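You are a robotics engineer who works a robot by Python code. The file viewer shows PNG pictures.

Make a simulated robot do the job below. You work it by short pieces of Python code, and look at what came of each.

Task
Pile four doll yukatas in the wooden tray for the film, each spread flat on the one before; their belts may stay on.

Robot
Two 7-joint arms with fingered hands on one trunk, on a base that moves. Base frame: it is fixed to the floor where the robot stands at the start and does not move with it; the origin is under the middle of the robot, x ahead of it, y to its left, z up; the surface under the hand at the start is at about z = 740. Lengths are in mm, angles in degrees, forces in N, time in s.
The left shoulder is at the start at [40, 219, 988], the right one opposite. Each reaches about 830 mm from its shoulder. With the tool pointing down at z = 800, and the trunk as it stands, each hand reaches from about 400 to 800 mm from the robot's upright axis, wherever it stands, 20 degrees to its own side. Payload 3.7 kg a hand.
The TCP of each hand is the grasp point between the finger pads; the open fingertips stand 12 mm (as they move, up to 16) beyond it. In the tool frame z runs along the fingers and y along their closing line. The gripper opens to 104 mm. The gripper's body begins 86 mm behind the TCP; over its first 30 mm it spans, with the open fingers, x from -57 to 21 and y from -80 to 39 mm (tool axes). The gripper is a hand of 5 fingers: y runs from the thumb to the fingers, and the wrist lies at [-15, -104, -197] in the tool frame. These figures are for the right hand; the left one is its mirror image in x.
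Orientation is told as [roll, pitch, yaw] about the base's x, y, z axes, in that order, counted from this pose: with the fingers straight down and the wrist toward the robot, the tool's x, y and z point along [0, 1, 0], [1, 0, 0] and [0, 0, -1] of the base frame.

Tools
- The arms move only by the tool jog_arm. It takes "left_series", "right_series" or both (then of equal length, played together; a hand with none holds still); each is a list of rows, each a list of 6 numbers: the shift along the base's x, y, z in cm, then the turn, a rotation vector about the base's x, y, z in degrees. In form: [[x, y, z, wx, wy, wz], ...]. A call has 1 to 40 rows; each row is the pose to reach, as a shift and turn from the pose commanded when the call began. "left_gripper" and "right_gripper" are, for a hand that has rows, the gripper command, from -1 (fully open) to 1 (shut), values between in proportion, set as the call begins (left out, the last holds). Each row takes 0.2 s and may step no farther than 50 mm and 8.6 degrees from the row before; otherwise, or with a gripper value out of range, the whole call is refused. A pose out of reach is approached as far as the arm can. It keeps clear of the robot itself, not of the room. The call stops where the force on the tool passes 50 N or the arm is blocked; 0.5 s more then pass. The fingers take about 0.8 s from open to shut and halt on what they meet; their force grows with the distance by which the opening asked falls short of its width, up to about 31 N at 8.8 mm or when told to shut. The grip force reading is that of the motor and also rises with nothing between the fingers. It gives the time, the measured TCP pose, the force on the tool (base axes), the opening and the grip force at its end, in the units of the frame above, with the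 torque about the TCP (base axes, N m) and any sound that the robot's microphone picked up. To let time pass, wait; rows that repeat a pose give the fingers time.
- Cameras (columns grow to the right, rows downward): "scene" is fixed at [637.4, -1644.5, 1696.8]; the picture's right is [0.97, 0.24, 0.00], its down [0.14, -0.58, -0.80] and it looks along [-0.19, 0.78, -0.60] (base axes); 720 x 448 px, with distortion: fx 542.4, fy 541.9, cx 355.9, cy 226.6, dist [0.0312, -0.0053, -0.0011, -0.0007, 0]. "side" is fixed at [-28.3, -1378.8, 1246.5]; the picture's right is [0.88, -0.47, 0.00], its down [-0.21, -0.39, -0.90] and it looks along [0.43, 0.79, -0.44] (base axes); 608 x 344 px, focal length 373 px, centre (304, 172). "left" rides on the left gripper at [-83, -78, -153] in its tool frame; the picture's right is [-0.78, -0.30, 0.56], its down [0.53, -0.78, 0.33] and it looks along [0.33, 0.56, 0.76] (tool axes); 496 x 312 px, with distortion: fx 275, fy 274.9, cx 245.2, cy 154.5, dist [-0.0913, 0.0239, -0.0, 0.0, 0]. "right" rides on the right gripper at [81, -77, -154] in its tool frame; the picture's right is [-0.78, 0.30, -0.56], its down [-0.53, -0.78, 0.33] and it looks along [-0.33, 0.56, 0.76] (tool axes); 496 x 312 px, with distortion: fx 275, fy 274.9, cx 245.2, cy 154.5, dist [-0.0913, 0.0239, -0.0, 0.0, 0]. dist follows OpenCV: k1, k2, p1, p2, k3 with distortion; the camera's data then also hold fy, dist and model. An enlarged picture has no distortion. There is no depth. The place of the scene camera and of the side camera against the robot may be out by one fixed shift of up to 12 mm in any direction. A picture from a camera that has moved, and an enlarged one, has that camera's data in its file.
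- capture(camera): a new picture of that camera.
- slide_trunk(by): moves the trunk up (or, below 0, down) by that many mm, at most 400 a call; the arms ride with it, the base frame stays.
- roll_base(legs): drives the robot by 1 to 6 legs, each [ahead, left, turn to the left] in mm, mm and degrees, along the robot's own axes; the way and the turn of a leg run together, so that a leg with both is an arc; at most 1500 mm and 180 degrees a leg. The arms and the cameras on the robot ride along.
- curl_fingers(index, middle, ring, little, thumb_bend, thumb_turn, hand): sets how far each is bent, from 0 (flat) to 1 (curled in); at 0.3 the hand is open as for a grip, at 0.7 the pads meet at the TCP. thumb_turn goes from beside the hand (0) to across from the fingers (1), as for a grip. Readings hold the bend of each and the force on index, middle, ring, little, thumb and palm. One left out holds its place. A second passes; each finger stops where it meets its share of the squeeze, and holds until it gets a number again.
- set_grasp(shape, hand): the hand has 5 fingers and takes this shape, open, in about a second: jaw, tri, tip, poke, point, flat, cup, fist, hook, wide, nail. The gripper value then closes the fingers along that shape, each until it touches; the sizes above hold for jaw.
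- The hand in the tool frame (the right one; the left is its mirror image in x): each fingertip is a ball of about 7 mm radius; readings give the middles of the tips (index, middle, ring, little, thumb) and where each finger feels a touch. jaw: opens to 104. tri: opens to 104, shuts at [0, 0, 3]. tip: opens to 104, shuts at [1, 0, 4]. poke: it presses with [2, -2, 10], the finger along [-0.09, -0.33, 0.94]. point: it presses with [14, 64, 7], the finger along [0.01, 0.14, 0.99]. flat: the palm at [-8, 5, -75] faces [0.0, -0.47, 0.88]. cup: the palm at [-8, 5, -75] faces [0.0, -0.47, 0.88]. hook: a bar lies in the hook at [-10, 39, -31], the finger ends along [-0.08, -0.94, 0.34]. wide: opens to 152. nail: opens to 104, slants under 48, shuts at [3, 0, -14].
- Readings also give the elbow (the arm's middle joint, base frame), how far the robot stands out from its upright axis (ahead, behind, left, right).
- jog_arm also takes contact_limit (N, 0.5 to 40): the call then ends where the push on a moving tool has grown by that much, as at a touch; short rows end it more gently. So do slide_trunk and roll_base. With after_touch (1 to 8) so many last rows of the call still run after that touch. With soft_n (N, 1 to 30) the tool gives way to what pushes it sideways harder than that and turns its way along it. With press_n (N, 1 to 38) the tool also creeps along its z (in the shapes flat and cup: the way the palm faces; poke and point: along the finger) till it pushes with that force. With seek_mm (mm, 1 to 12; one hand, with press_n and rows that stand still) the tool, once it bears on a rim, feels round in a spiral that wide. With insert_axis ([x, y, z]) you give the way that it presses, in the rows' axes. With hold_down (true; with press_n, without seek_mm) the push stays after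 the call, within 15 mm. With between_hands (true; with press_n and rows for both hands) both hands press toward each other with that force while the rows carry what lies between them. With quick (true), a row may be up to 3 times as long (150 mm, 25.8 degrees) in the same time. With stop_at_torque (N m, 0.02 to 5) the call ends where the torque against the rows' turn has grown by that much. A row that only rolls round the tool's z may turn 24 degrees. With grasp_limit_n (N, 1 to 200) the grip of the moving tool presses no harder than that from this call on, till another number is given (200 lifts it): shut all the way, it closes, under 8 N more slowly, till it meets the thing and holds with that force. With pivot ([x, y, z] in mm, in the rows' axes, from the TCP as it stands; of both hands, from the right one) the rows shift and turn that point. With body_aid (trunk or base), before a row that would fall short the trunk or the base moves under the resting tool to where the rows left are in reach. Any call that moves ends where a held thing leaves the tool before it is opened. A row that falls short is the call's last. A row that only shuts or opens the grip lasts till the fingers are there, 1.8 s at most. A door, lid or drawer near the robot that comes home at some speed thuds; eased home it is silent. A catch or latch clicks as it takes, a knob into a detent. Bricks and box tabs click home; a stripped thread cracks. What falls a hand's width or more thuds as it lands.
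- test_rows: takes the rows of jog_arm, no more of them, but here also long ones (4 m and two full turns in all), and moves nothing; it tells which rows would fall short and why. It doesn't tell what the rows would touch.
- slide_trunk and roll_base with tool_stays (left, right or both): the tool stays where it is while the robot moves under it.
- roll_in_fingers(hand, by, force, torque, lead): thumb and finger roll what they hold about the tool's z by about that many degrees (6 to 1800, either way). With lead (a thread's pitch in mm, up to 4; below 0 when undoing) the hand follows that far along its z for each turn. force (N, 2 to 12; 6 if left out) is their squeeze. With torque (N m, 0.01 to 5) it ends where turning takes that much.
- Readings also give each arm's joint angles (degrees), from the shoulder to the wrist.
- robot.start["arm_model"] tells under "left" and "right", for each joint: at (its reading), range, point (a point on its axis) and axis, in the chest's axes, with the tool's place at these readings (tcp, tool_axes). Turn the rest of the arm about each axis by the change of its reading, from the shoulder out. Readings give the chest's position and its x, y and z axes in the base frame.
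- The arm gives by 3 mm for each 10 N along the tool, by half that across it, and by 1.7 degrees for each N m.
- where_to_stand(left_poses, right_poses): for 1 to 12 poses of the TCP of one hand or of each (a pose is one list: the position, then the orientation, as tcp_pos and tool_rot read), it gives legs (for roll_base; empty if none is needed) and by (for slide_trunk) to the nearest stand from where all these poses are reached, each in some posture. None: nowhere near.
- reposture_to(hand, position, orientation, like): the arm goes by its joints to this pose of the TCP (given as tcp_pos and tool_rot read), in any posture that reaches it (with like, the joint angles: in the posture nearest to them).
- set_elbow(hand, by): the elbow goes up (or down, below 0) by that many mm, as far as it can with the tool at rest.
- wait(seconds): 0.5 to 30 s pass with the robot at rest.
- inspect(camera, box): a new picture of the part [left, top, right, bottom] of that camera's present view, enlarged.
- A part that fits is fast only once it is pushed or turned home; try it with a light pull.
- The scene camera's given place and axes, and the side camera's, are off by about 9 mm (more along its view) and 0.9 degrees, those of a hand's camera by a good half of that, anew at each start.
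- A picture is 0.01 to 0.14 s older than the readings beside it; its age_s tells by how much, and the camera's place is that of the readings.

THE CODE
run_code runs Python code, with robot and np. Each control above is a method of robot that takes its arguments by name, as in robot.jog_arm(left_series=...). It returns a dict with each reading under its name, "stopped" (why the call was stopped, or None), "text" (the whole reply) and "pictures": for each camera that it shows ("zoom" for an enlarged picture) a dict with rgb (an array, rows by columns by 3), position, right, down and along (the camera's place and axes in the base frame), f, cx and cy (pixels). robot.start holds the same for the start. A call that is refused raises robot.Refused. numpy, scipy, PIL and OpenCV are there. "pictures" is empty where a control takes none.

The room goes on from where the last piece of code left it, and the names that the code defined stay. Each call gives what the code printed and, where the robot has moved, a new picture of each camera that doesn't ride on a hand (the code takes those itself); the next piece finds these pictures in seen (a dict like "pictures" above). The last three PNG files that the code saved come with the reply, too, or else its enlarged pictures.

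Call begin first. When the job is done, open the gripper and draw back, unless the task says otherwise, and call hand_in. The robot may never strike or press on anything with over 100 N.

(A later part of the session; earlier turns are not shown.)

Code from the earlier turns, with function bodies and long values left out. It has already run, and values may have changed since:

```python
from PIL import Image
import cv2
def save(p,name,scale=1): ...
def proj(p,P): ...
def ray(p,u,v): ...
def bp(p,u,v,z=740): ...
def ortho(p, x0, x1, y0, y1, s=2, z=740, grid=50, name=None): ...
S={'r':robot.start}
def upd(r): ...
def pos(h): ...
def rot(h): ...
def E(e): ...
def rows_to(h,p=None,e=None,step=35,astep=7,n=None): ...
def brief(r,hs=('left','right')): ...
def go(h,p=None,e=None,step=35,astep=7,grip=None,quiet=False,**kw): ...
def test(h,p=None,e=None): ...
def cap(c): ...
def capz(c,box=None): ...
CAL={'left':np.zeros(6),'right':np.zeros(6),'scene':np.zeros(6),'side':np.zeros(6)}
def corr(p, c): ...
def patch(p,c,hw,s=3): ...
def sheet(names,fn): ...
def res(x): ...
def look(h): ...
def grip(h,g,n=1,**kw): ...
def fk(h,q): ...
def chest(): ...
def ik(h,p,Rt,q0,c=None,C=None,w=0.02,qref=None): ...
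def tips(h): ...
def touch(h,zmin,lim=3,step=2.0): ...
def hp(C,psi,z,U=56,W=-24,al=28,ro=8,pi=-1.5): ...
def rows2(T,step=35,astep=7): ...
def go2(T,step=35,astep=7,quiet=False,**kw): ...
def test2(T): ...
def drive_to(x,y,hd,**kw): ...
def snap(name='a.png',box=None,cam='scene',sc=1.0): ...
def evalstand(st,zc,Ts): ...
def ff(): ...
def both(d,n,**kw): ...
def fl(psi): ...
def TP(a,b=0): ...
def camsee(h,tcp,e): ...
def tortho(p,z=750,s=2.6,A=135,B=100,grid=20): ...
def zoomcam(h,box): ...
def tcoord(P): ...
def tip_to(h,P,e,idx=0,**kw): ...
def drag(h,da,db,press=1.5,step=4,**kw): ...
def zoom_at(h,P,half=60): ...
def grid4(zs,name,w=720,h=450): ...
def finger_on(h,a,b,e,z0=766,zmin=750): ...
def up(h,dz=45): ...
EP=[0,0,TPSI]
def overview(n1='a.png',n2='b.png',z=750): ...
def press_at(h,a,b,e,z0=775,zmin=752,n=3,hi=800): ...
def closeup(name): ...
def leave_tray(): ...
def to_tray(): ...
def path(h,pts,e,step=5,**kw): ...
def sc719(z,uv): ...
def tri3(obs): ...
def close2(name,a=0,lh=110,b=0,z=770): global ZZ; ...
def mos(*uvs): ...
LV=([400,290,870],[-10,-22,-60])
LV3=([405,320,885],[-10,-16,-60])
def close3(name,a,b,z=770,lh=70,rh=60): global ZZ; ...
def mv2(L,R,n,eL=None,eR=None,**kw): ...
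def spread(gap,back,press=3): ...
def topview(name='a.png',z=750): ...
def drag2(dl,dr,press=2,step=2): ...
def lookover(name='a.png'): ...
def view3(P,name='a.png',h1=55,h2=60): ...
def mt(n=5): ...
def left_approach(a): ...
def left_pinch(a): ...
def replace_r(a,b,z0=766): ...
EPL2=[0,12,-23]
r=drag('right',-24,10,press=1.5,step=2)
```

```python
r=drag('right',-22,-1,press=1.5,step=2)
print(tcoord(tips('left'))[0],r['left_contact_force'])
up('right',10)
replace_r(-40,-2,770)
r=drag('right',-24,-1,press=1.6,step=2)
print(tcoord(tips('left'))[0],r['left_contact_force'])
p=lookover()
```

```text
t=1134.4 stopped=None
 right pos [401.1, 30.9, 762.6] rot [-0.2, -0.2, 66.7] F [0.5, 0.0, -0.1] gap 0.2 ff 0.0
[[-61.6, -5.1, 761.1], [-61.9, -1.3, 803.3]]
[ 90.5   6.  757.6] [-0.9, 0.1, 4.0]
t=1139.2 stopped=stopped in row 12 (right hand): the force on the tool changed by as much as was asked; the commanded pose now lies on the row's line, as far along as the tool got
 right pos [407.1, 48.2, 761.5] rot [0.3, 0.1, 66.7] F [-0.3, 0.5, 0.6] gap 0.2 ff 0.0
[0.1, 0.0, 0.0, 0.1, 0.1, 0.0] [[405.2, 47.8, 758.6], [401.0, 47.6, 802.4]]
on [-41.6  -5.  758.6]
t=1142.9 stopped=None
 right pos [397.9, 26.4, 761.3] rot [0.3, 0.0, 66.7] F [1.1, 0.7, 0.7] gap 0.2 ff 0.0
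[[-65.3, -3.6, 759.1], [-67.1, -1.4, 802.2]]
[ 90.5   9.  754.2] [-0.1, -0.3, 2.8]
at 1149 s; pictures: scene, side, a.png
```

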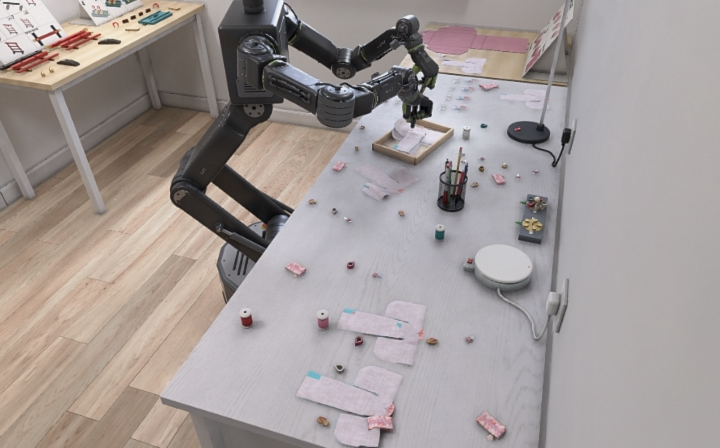

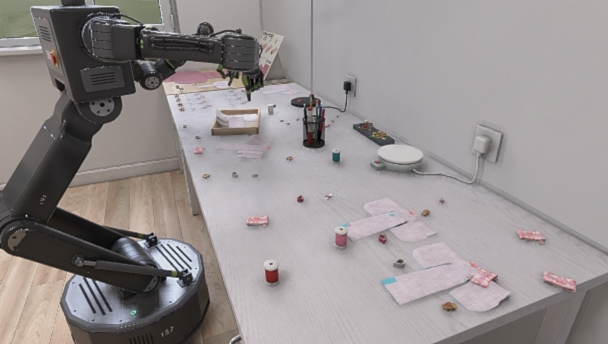

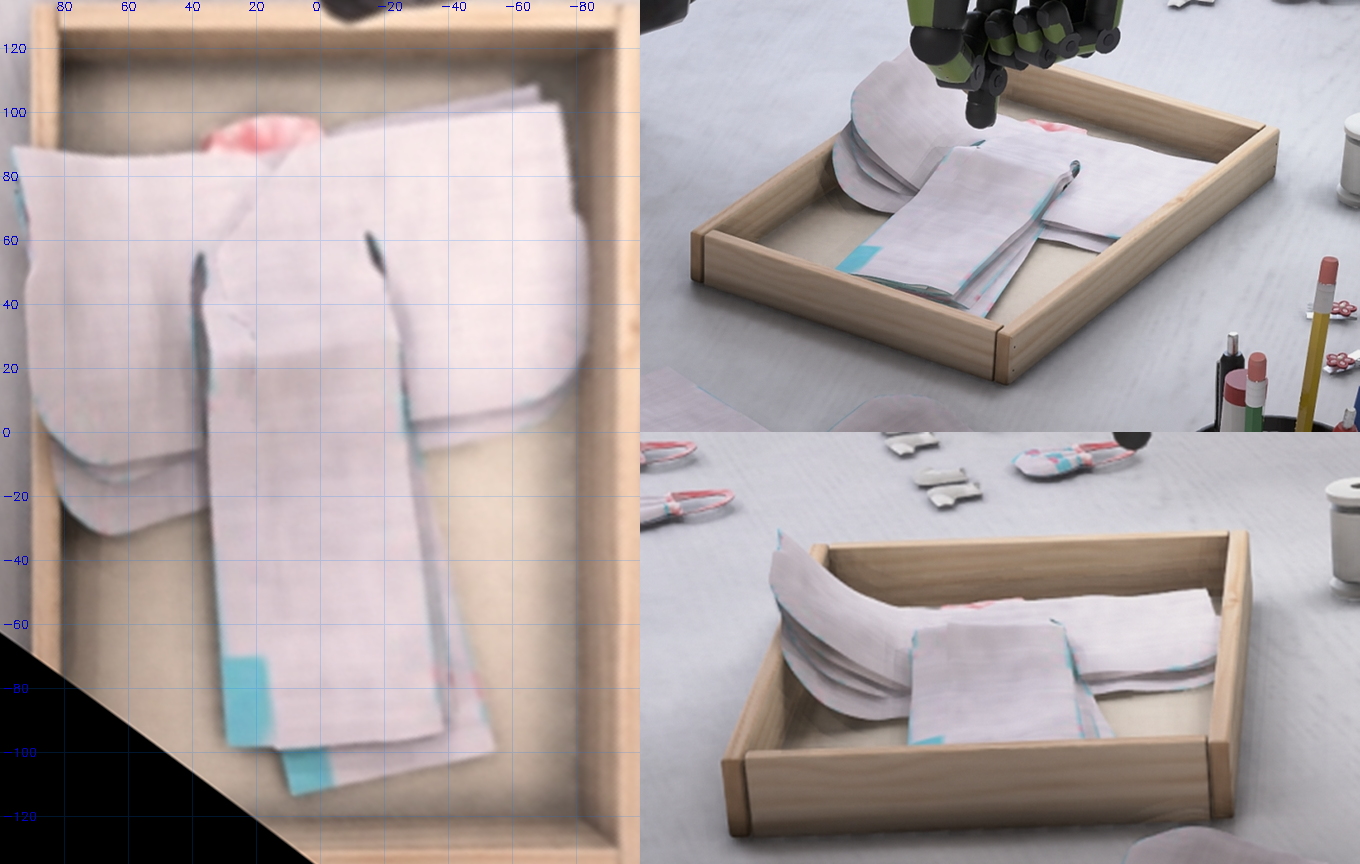

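```python
finger_on('left',68,12,EPL2,z0=770,zmin=753)
finger_on('right',-68,-8,EP,z0=772,zmin=753)
r=drag2((5,-8),(4,11),press=2)
p=lookover()
```

```text
t=1155.1 stopped=stopped in row 13 (left hand): the force on the tool changed by as much as was asked; the commanded pose now lies on the row's line, as far along as the tool got
 left pos [432.1, 155.7, 761.7] rot [-0.1, 11.9, -22.8] F [0.6, -0.7, 0.5] gap 0.0 ff 0.0
[0.0, 0.0, 0.0, 0.1, 0.1, 0.1] [[429.5, 153.3, 759.1], [434.7, 148.3, 802.6]]
on [ 64.9  14.4 759.1]
t=1161.3 stopped=stopped in row 14 (right hand): the force on the tool changed by as much as was asked; the commanded pose now lies on the row's line, as far along as the tool got
 right pos [401.0, 20.9, 760.9] rot [0.1, -0.1, 66.7] F [0.5, 0.7, 0.8] gap 0.2 ff 0.0
[0.0, 0.1, 0.0, 0.0, 0.0, 0.0] [[398.8, 20.6, 758.1], [394.7, 20.3, 801.8]]
on [-69.2  -9.9 758.1]
t=1163.7 stopped=None
 left pos [441.1, 158.9, 758.4] rot [-0.1, 11.9, -22.8] F [0.4, 0.7, 0.0] gap 0.0 ff 0.1
 right pos [392.4, 27.7, 761.6] rot [0.1, -0.1, 66.7] F [0.7, 0.0, 3.6] gap 0.2 ff 0.0
[ 70.9  11.9 759.1] [-65.8   1.2 759. ]
at 1170 s; pictures: scene, side, a.png
```

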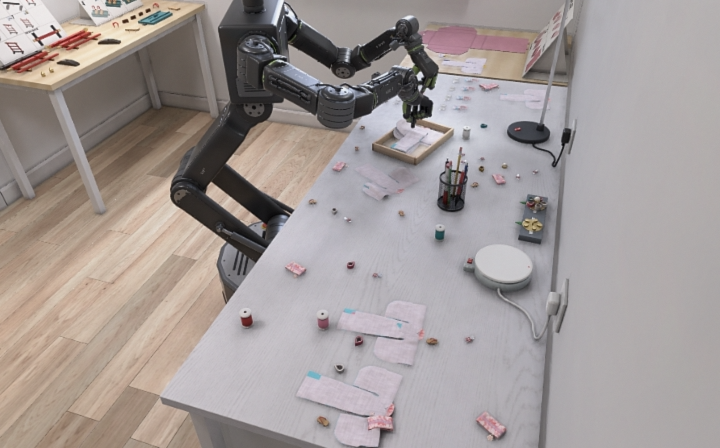

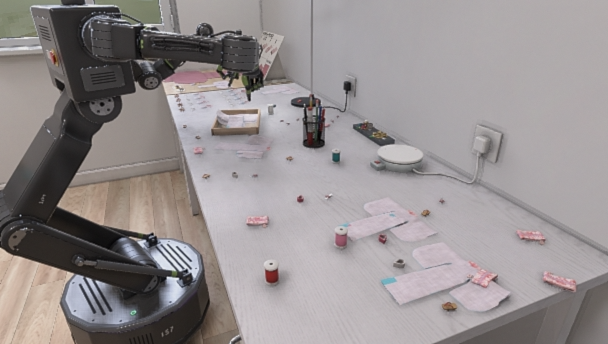

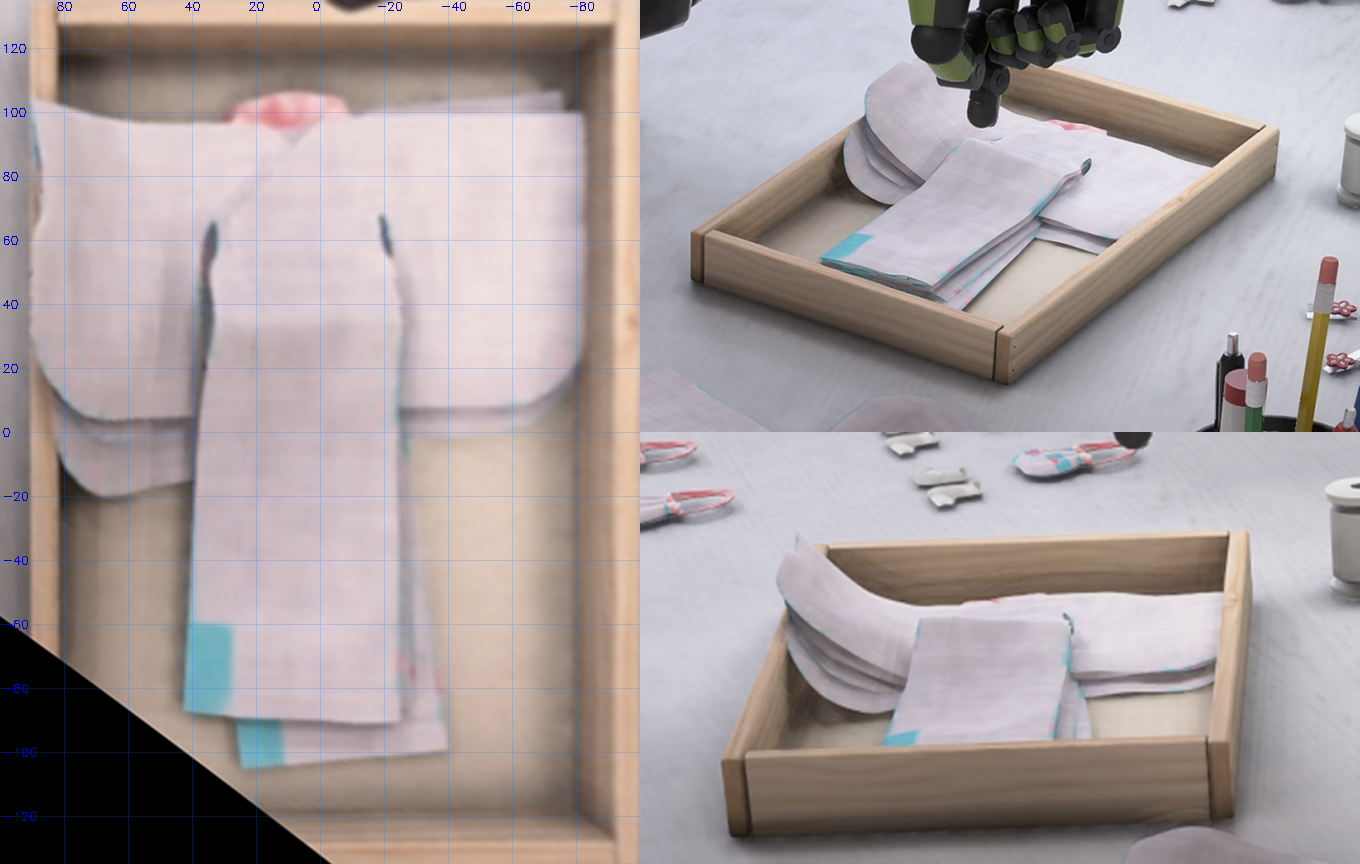

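```python
go('left',*LV3,step=25,astep=6,quiet=True)
press_at('right',35,-10,EP,z0=774,zmin=753,n=3,hi=800)
press_at('right',35,18,EP,z0=774,zmin=753,n=3,hi=785)
press_at('right',70,50,EP,z0=777,zmin=753,n=2.5,hi=805)
press_at('right',76,64,EP,z0=787,zmin=753,n=2.5,hi=803)
press_at('right',30,64,EP,z0=782,zmin=753,n=2.5,hi=803)
p=lookover()
```

```text
t=1178.9 stopped=None
 right pos [441.1, 113.9, 759.2] rot [0.2, 0.1, 66.7] F [0.2, 0.1, 2.2] gap 0.2 ff 0.0
[0.0, 0.0, 0.0, 0.0, 0.0, 0.0] [[439.0, 114.3, 755.8], [434.9, 113.4, 800.1]]
pressed [ 32.8  -9.8 755.8]
t=1184.6 stopped=stopped in row 13 (right hand): the force on the tool changed by as much as was asked; the commanded pose now lies on the row's line, as far along as the tool got
 right pos [415.8, 124.6, 760.5] rot [0.3, -0.4, 66.7] F [0.5, 0.4, 1.4] gap 0.2 ff 0.1
[0.1, 0.0, 0.0, 0.0, 0.1, 0.1] [[412.6, 125.0, 758.5], [409.6, 123.7, 801.4]]
pressed [ 32.3  18.7 758.5]
t=1192.0 stopped=stopped in row 14 (right hand): the force on the tool changed by as much as was asked; the commanded pose now lies on the row's line, as far along as the tool got
 right pos [401.1, 173.3, 759.0] rot [-0.1, 0.0, 66.7] F [0.2, 1.4, 1.5] gap 0.2 ff 0.0
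[0.1, 0.0, 0.0, 0.1, 0.0, 0.1] [[398.7, 173.5, 756.9], [394.7, 172.8, 799.9]]
pressed [ 71.3  50.6 756.9]
t=1199.8 stopped=stopped in row 19 (right hand): the force on the tool changed by as much as was asked; the commanded pose now lies on the row's line, as far along as the tool got
 right pos [390.9, 182.0, 758.0] rot [-0.1, 0.0, 66.7] F [0.0, 1.1, 1.3] gap 0.2 ff 0.2
[0.0, 0.0, 0.1, 0.0, 0.0, 0.0] [[388.6, 181.6, 754.7], [384.5, 181.5, 798.9]]
pressed [ 74.7  63.1 754.7]
t=1207.0 stopped=stopped in row 17 (right hand): the force on the tool changed by as much as was asked; the commanded pose now lies on the row's line, as far along as the tool got
 right pos [371.1, 141.3, 758.7] rot [0.2, 0.2, 66.7] F [-0.5, 0.9, 1.6] gap 0.2 ff 0.0
[0.1, 0.1, 0.1, 0.0, 0.1, 0.0] [[369.6, 141.9, 754.9], [365.0, 140.8, 799.6]]
pressed [ 30.8  64.9 754.9]
at 1214 s; pictures: scene, side, a.png
```

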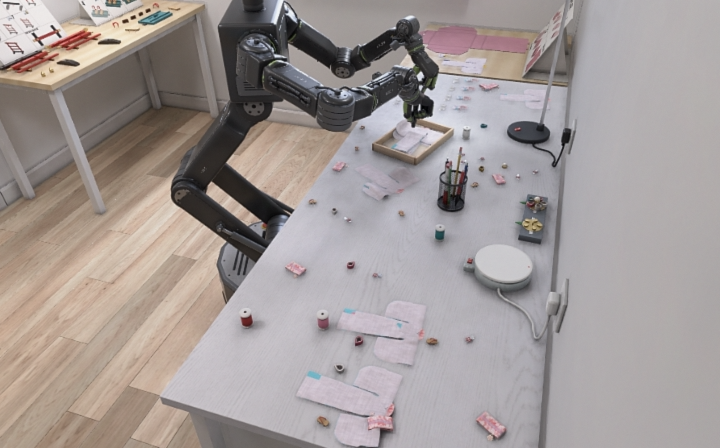

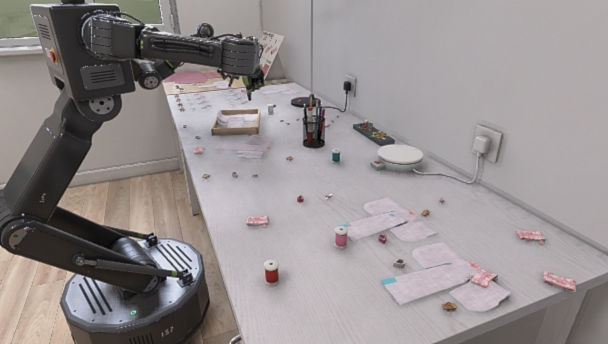

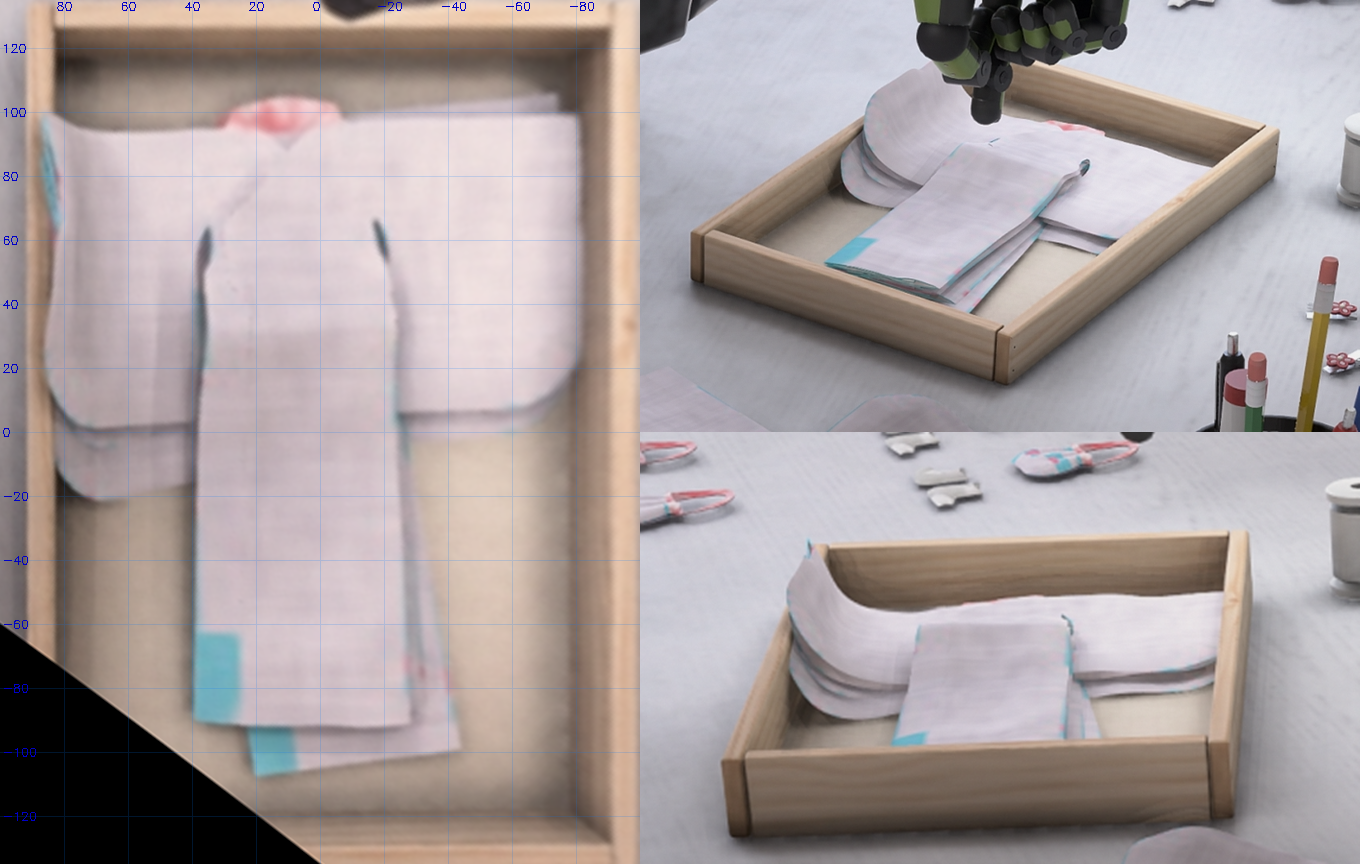

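```python
go('left',*LV,step=25,astep=6,quiet=True)
z1=zoom_at('left',[*TP(70,0),755],85); z2=zoom_at('right',[*TP(50,0),755],110)
z3=robot.inspect(camera='scene',box=[372,112,456,165])['pictures']['zoom']; z4=robot.inspect(camera='side',box=[208,102,264,137])['pictures']['zoom']
ZZ=[corr(z1,CAL['left']),corr(z2,CAL['right']),corr(z3,CAL['scene']),corr(z4,CAL['side'])]
grid4([z1,z2,z3,z4],'a.png')
```

```text
at 1216 s; pictures: scene, side, a.png
```

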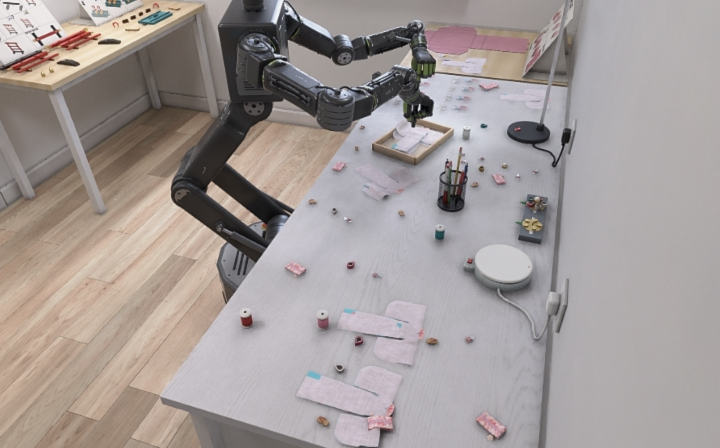

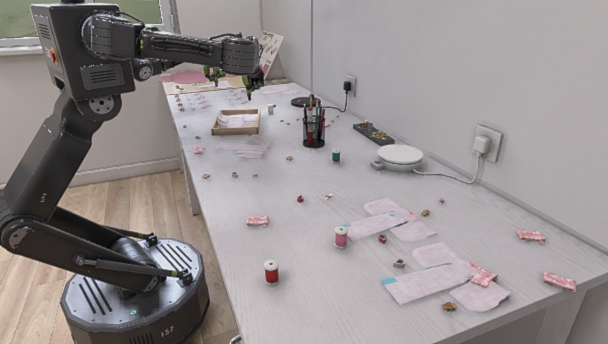

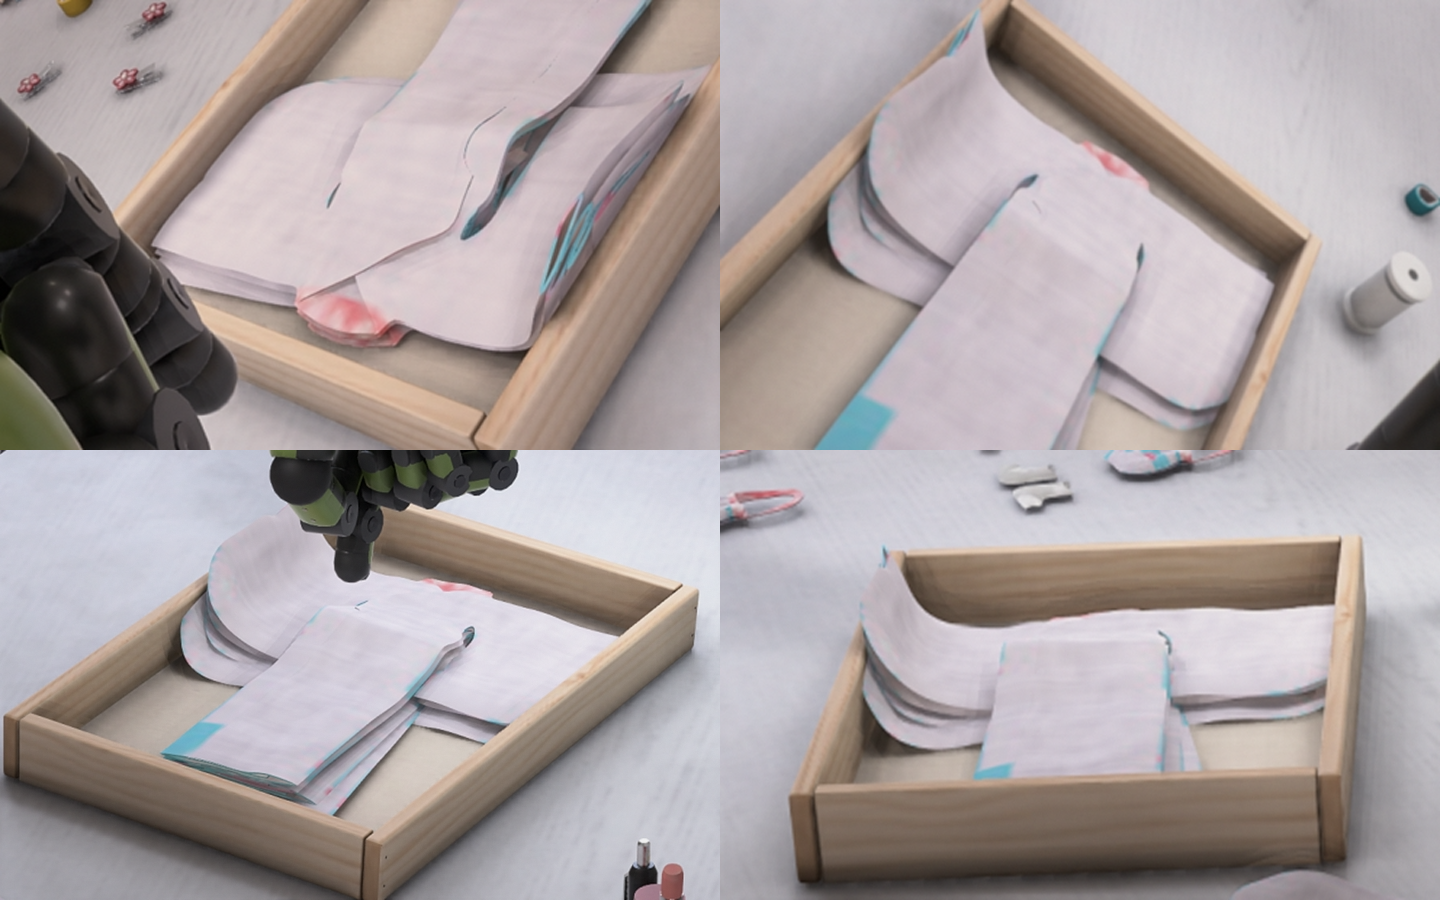

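```python
print('L top corner',mos((543,292),(978,12),(885,546)))
print('R top corner',mos((152,246),(1272,283)))
print('hem L',mos((163,754),(974,779)))
print('armpit R',mos((329,207),(1141,244),(471,627),(1160,631)))
print('armpit L',mos((463,239),(1036,175),(364,603)))
print('collar V',mos((355,274),(1110,180)))
```

```text
L top corner (array([ 89.5,  84.8, 778.8]), [2.2, 4.5, 4.2])
R top corner (array([ 98.3, -82.4, 748.9]), [1.7, 1.3])
hem L (array([-101.8,   31.8,  757.4]), [9.2, 9.6])
armpit R (array([ 64.4, -16.4, 754.3]), [3.1, 4.6, 4.8, 1.5])
armpit L (array([ 62. ,  34.5, 751.5]), [2.6, 4.6, 6.6])
collar V (array([ 85.5,   7.2, 751. ]), [2.6, 1.8])
at 1216 s; pictures: none, as the robot has not moved
```

```python
press_at('right',42,26,EP,z0=774,zmin=753,n=3,hi=805)
press_at('right',30,4,EP,z0=774,zmin=753,n=3,hi=785)
press_at('right',54,66,EP,z0=785,zmin=753,n=2.5,hi=805)
p=lookover('b.png')
go2({'left':([300,330,950],[0,0,0]),'right':([370,-120,950],[0,0,20])},step=30,quiet=True)
upd(robot.set_grasp(shape='jaw',hand='right')); upd(robot.set_grasp(shape='jaw',hand='left'))
r=upd(robot.jog_arm(left_series=[[0]*6]*3,right_series=[[0]*6]*3,left_gripper=-1,right_gripper=-1))
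r=upd(robot.roll_base(legs=[[-150,0,0]])); brief(r)
r=upd(robot.wait(seconds=5))
a0=np.asarray(robot.start['pictures']['scene']['rgb']).astype(np.uint8); a1=np.asarray(cap('scene')['rgb']).astype(np.uint8)
cr=lambda a:cv2.resize(a[20:448,160:580],None,fx=1.9,fy=1.9,interpolation=cv2.INTER_CUBIC)
Image.fromarray(np.hstack([cr(a0),cr(a1)])).save('a.png')
```

```text
t=1222.7 stopped=stopped in row 12 (right hand): the force on the tool changed by as much as was asked; the commanded pose now lies on the row's line, as far along as the tool got
 right pos [412.6, 137.4, 761.1] rot [0.0, 0.2, 66.8] F [-0.2, 0.2, 2.1] gap 0.2 ff 0.0
[0.0, 0.1, 0.0, 0.0, 0.1, 0.0] [[410.2, 138.2, 758.1], [406.3, 137.0, 802.0]]
pressed [ 43.4  26.1 758.1]
t=1228.6 stopped=stopped in row 12 (right hand): the force on the tool changed by as much as was asked; the commanded pose now lies on the row's line, as far along as the tool got
 right pos [427.7, 115.1, 760.5] rot [-0.4, 0.0, 66.8] F [-0.2, -0.2, 1.8] gap 0.2 ff 0.1
[0.0, 0.0, 0.1, 0.0, 0.1, 0.0] [[425.7, 115.3, 757.4], [421.1, 114.7, 801.4]]
pressed [ 28.5   2.8 757.4]
t=1236.7 stopped=stopped in row 19 (right hand): the force on the tool changed by as much as was asked; the commanded pose now lies on the row's line, as far along as the tool got
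 right pos [380.0, 164.4, 759.0] rot [-0.1, -0.3, 66.7] F [1.0, 0.4, 2.0] gap 0.2 ff 0.0
[0.0, 0.0, 0.0, 0.0, 0.1, 0.0] [[377.5, 163.7, 756.1], [373.5, 163.7, 799.9]]
pressed [ 53.9  66.2 756.1]
t=1251.0 stopped=None
 left pos [161.4, 288.6, 945.4] rot [0.3, 0.3, -1.1] F [-1.3, 0.2, 0.7] gap 96.4 ff 0.0
 right pos [225.5, -158.4, 950.8] rot [-0.3, 0.3, 19.9] F [0.5, -0.2, 0.3] gap 100.9 ff 0.0
at 1257 s; pictures: scene, side, b.png, a.png
```

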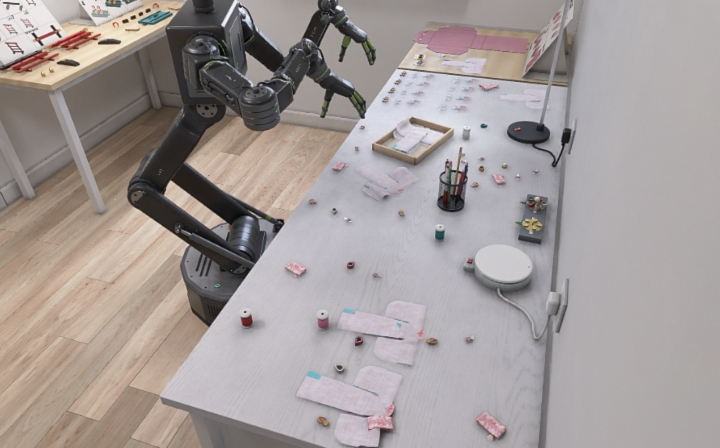

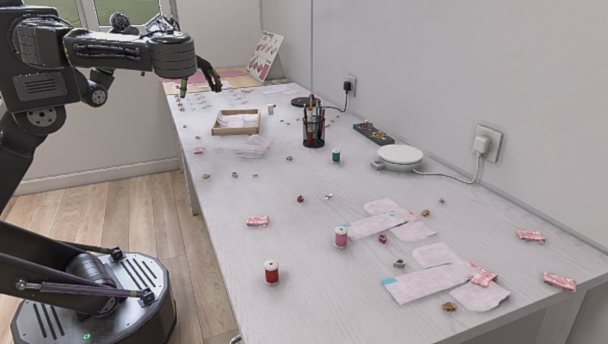

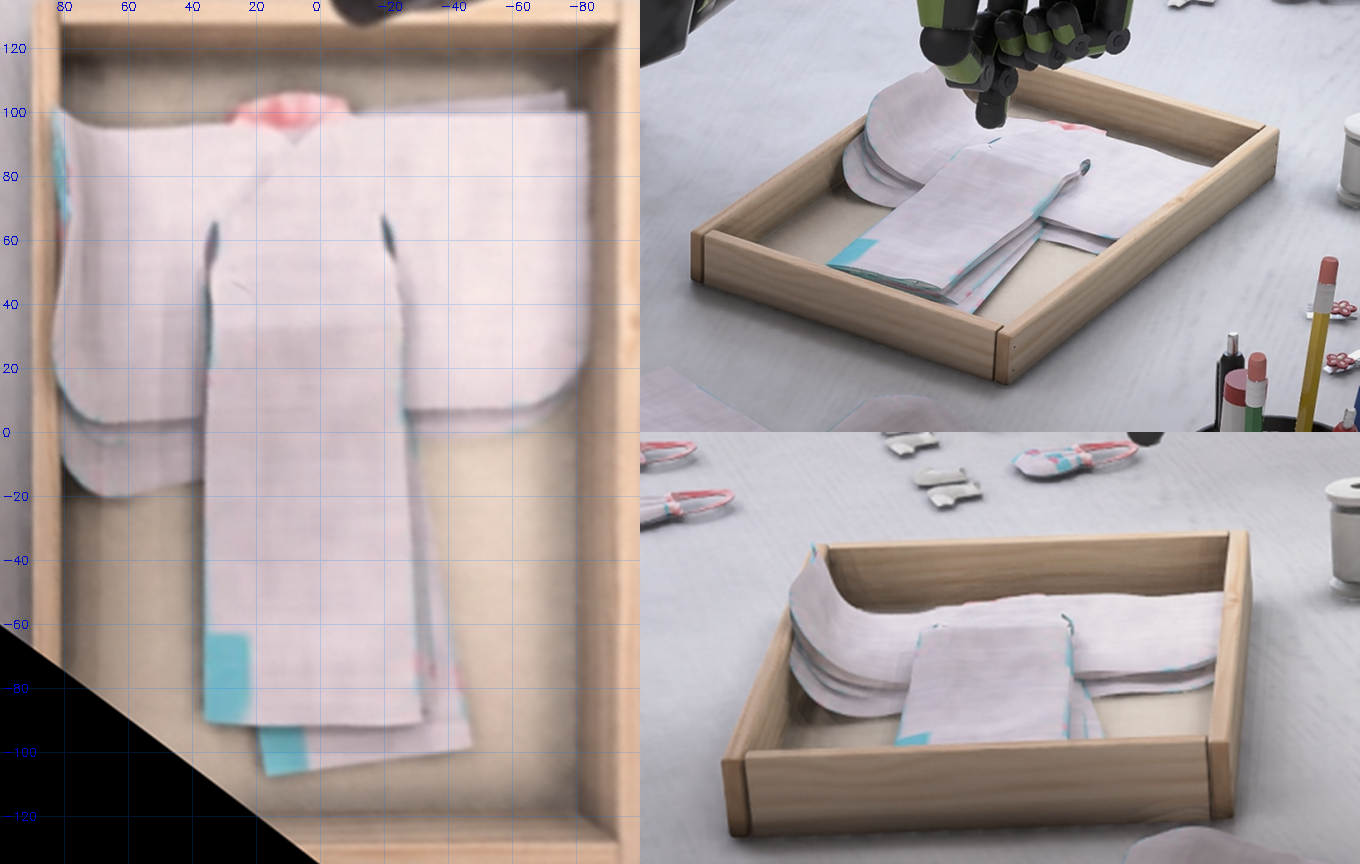

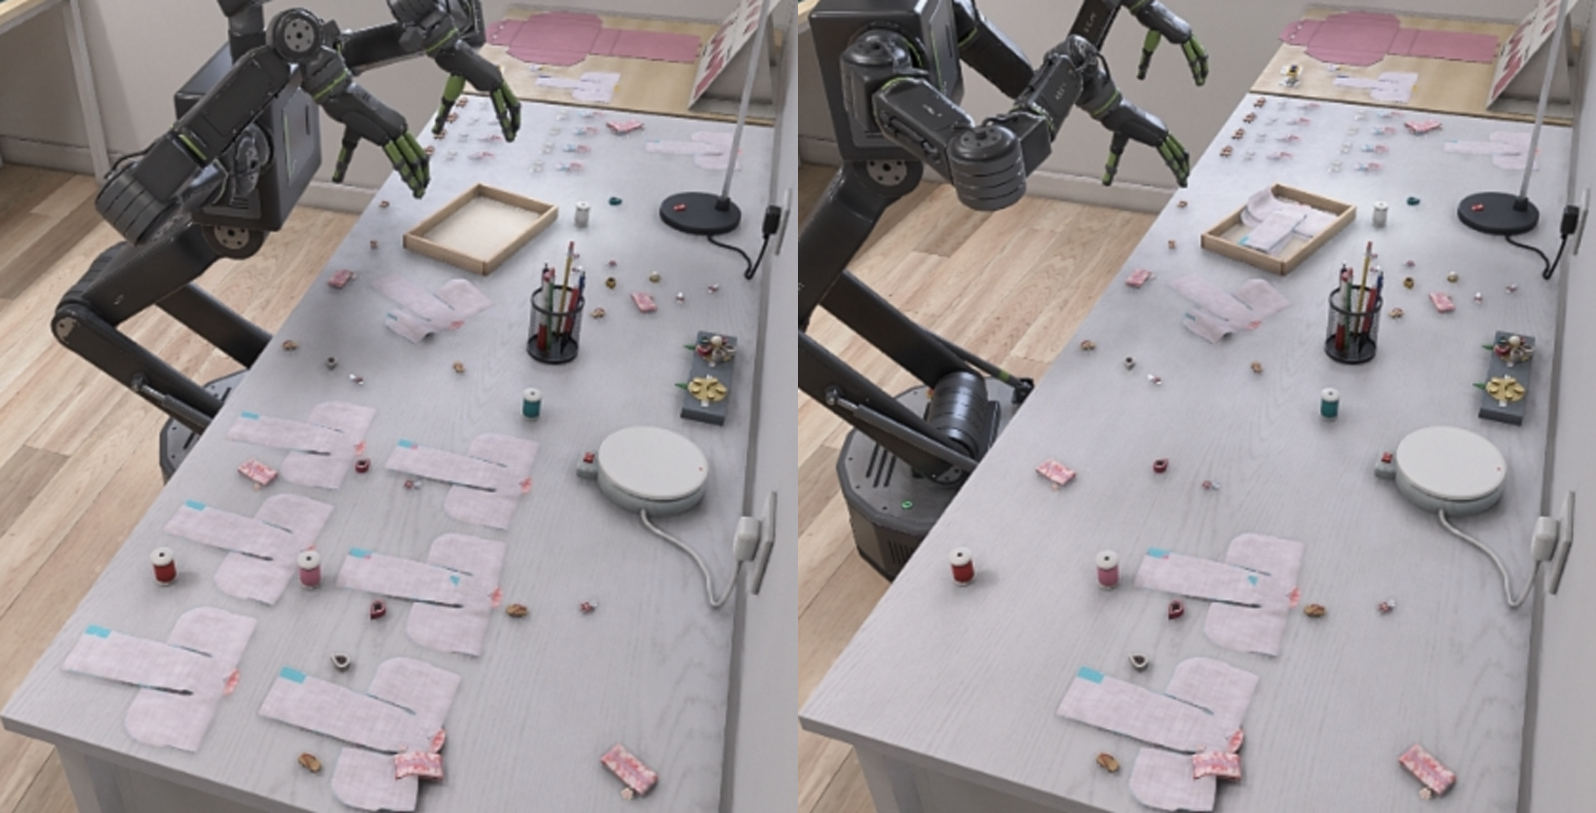

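```python
z3=robot.inspect(camera='scene',box=[365,110,465,172])['pictures']['zoom']; z4=robot.inspect(camera='side',box=[204,100,270,141])['pictures']['zoom']
Image.fromarray(np.hstack([cv2.resize(np.asarray(z['rgb']).astype(np.uint8),(720,448)) for z in (z3,z4)])).save('a.png')
```

```text
at 1259 s; pictures: a.png
```

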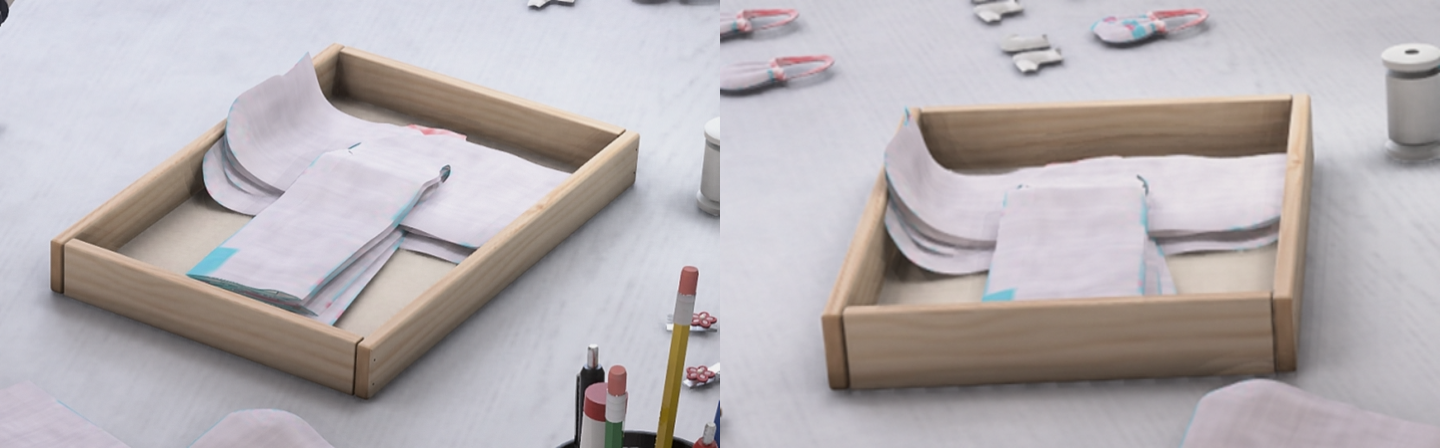

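Request:
hand_in()

```text
Handed in.
```

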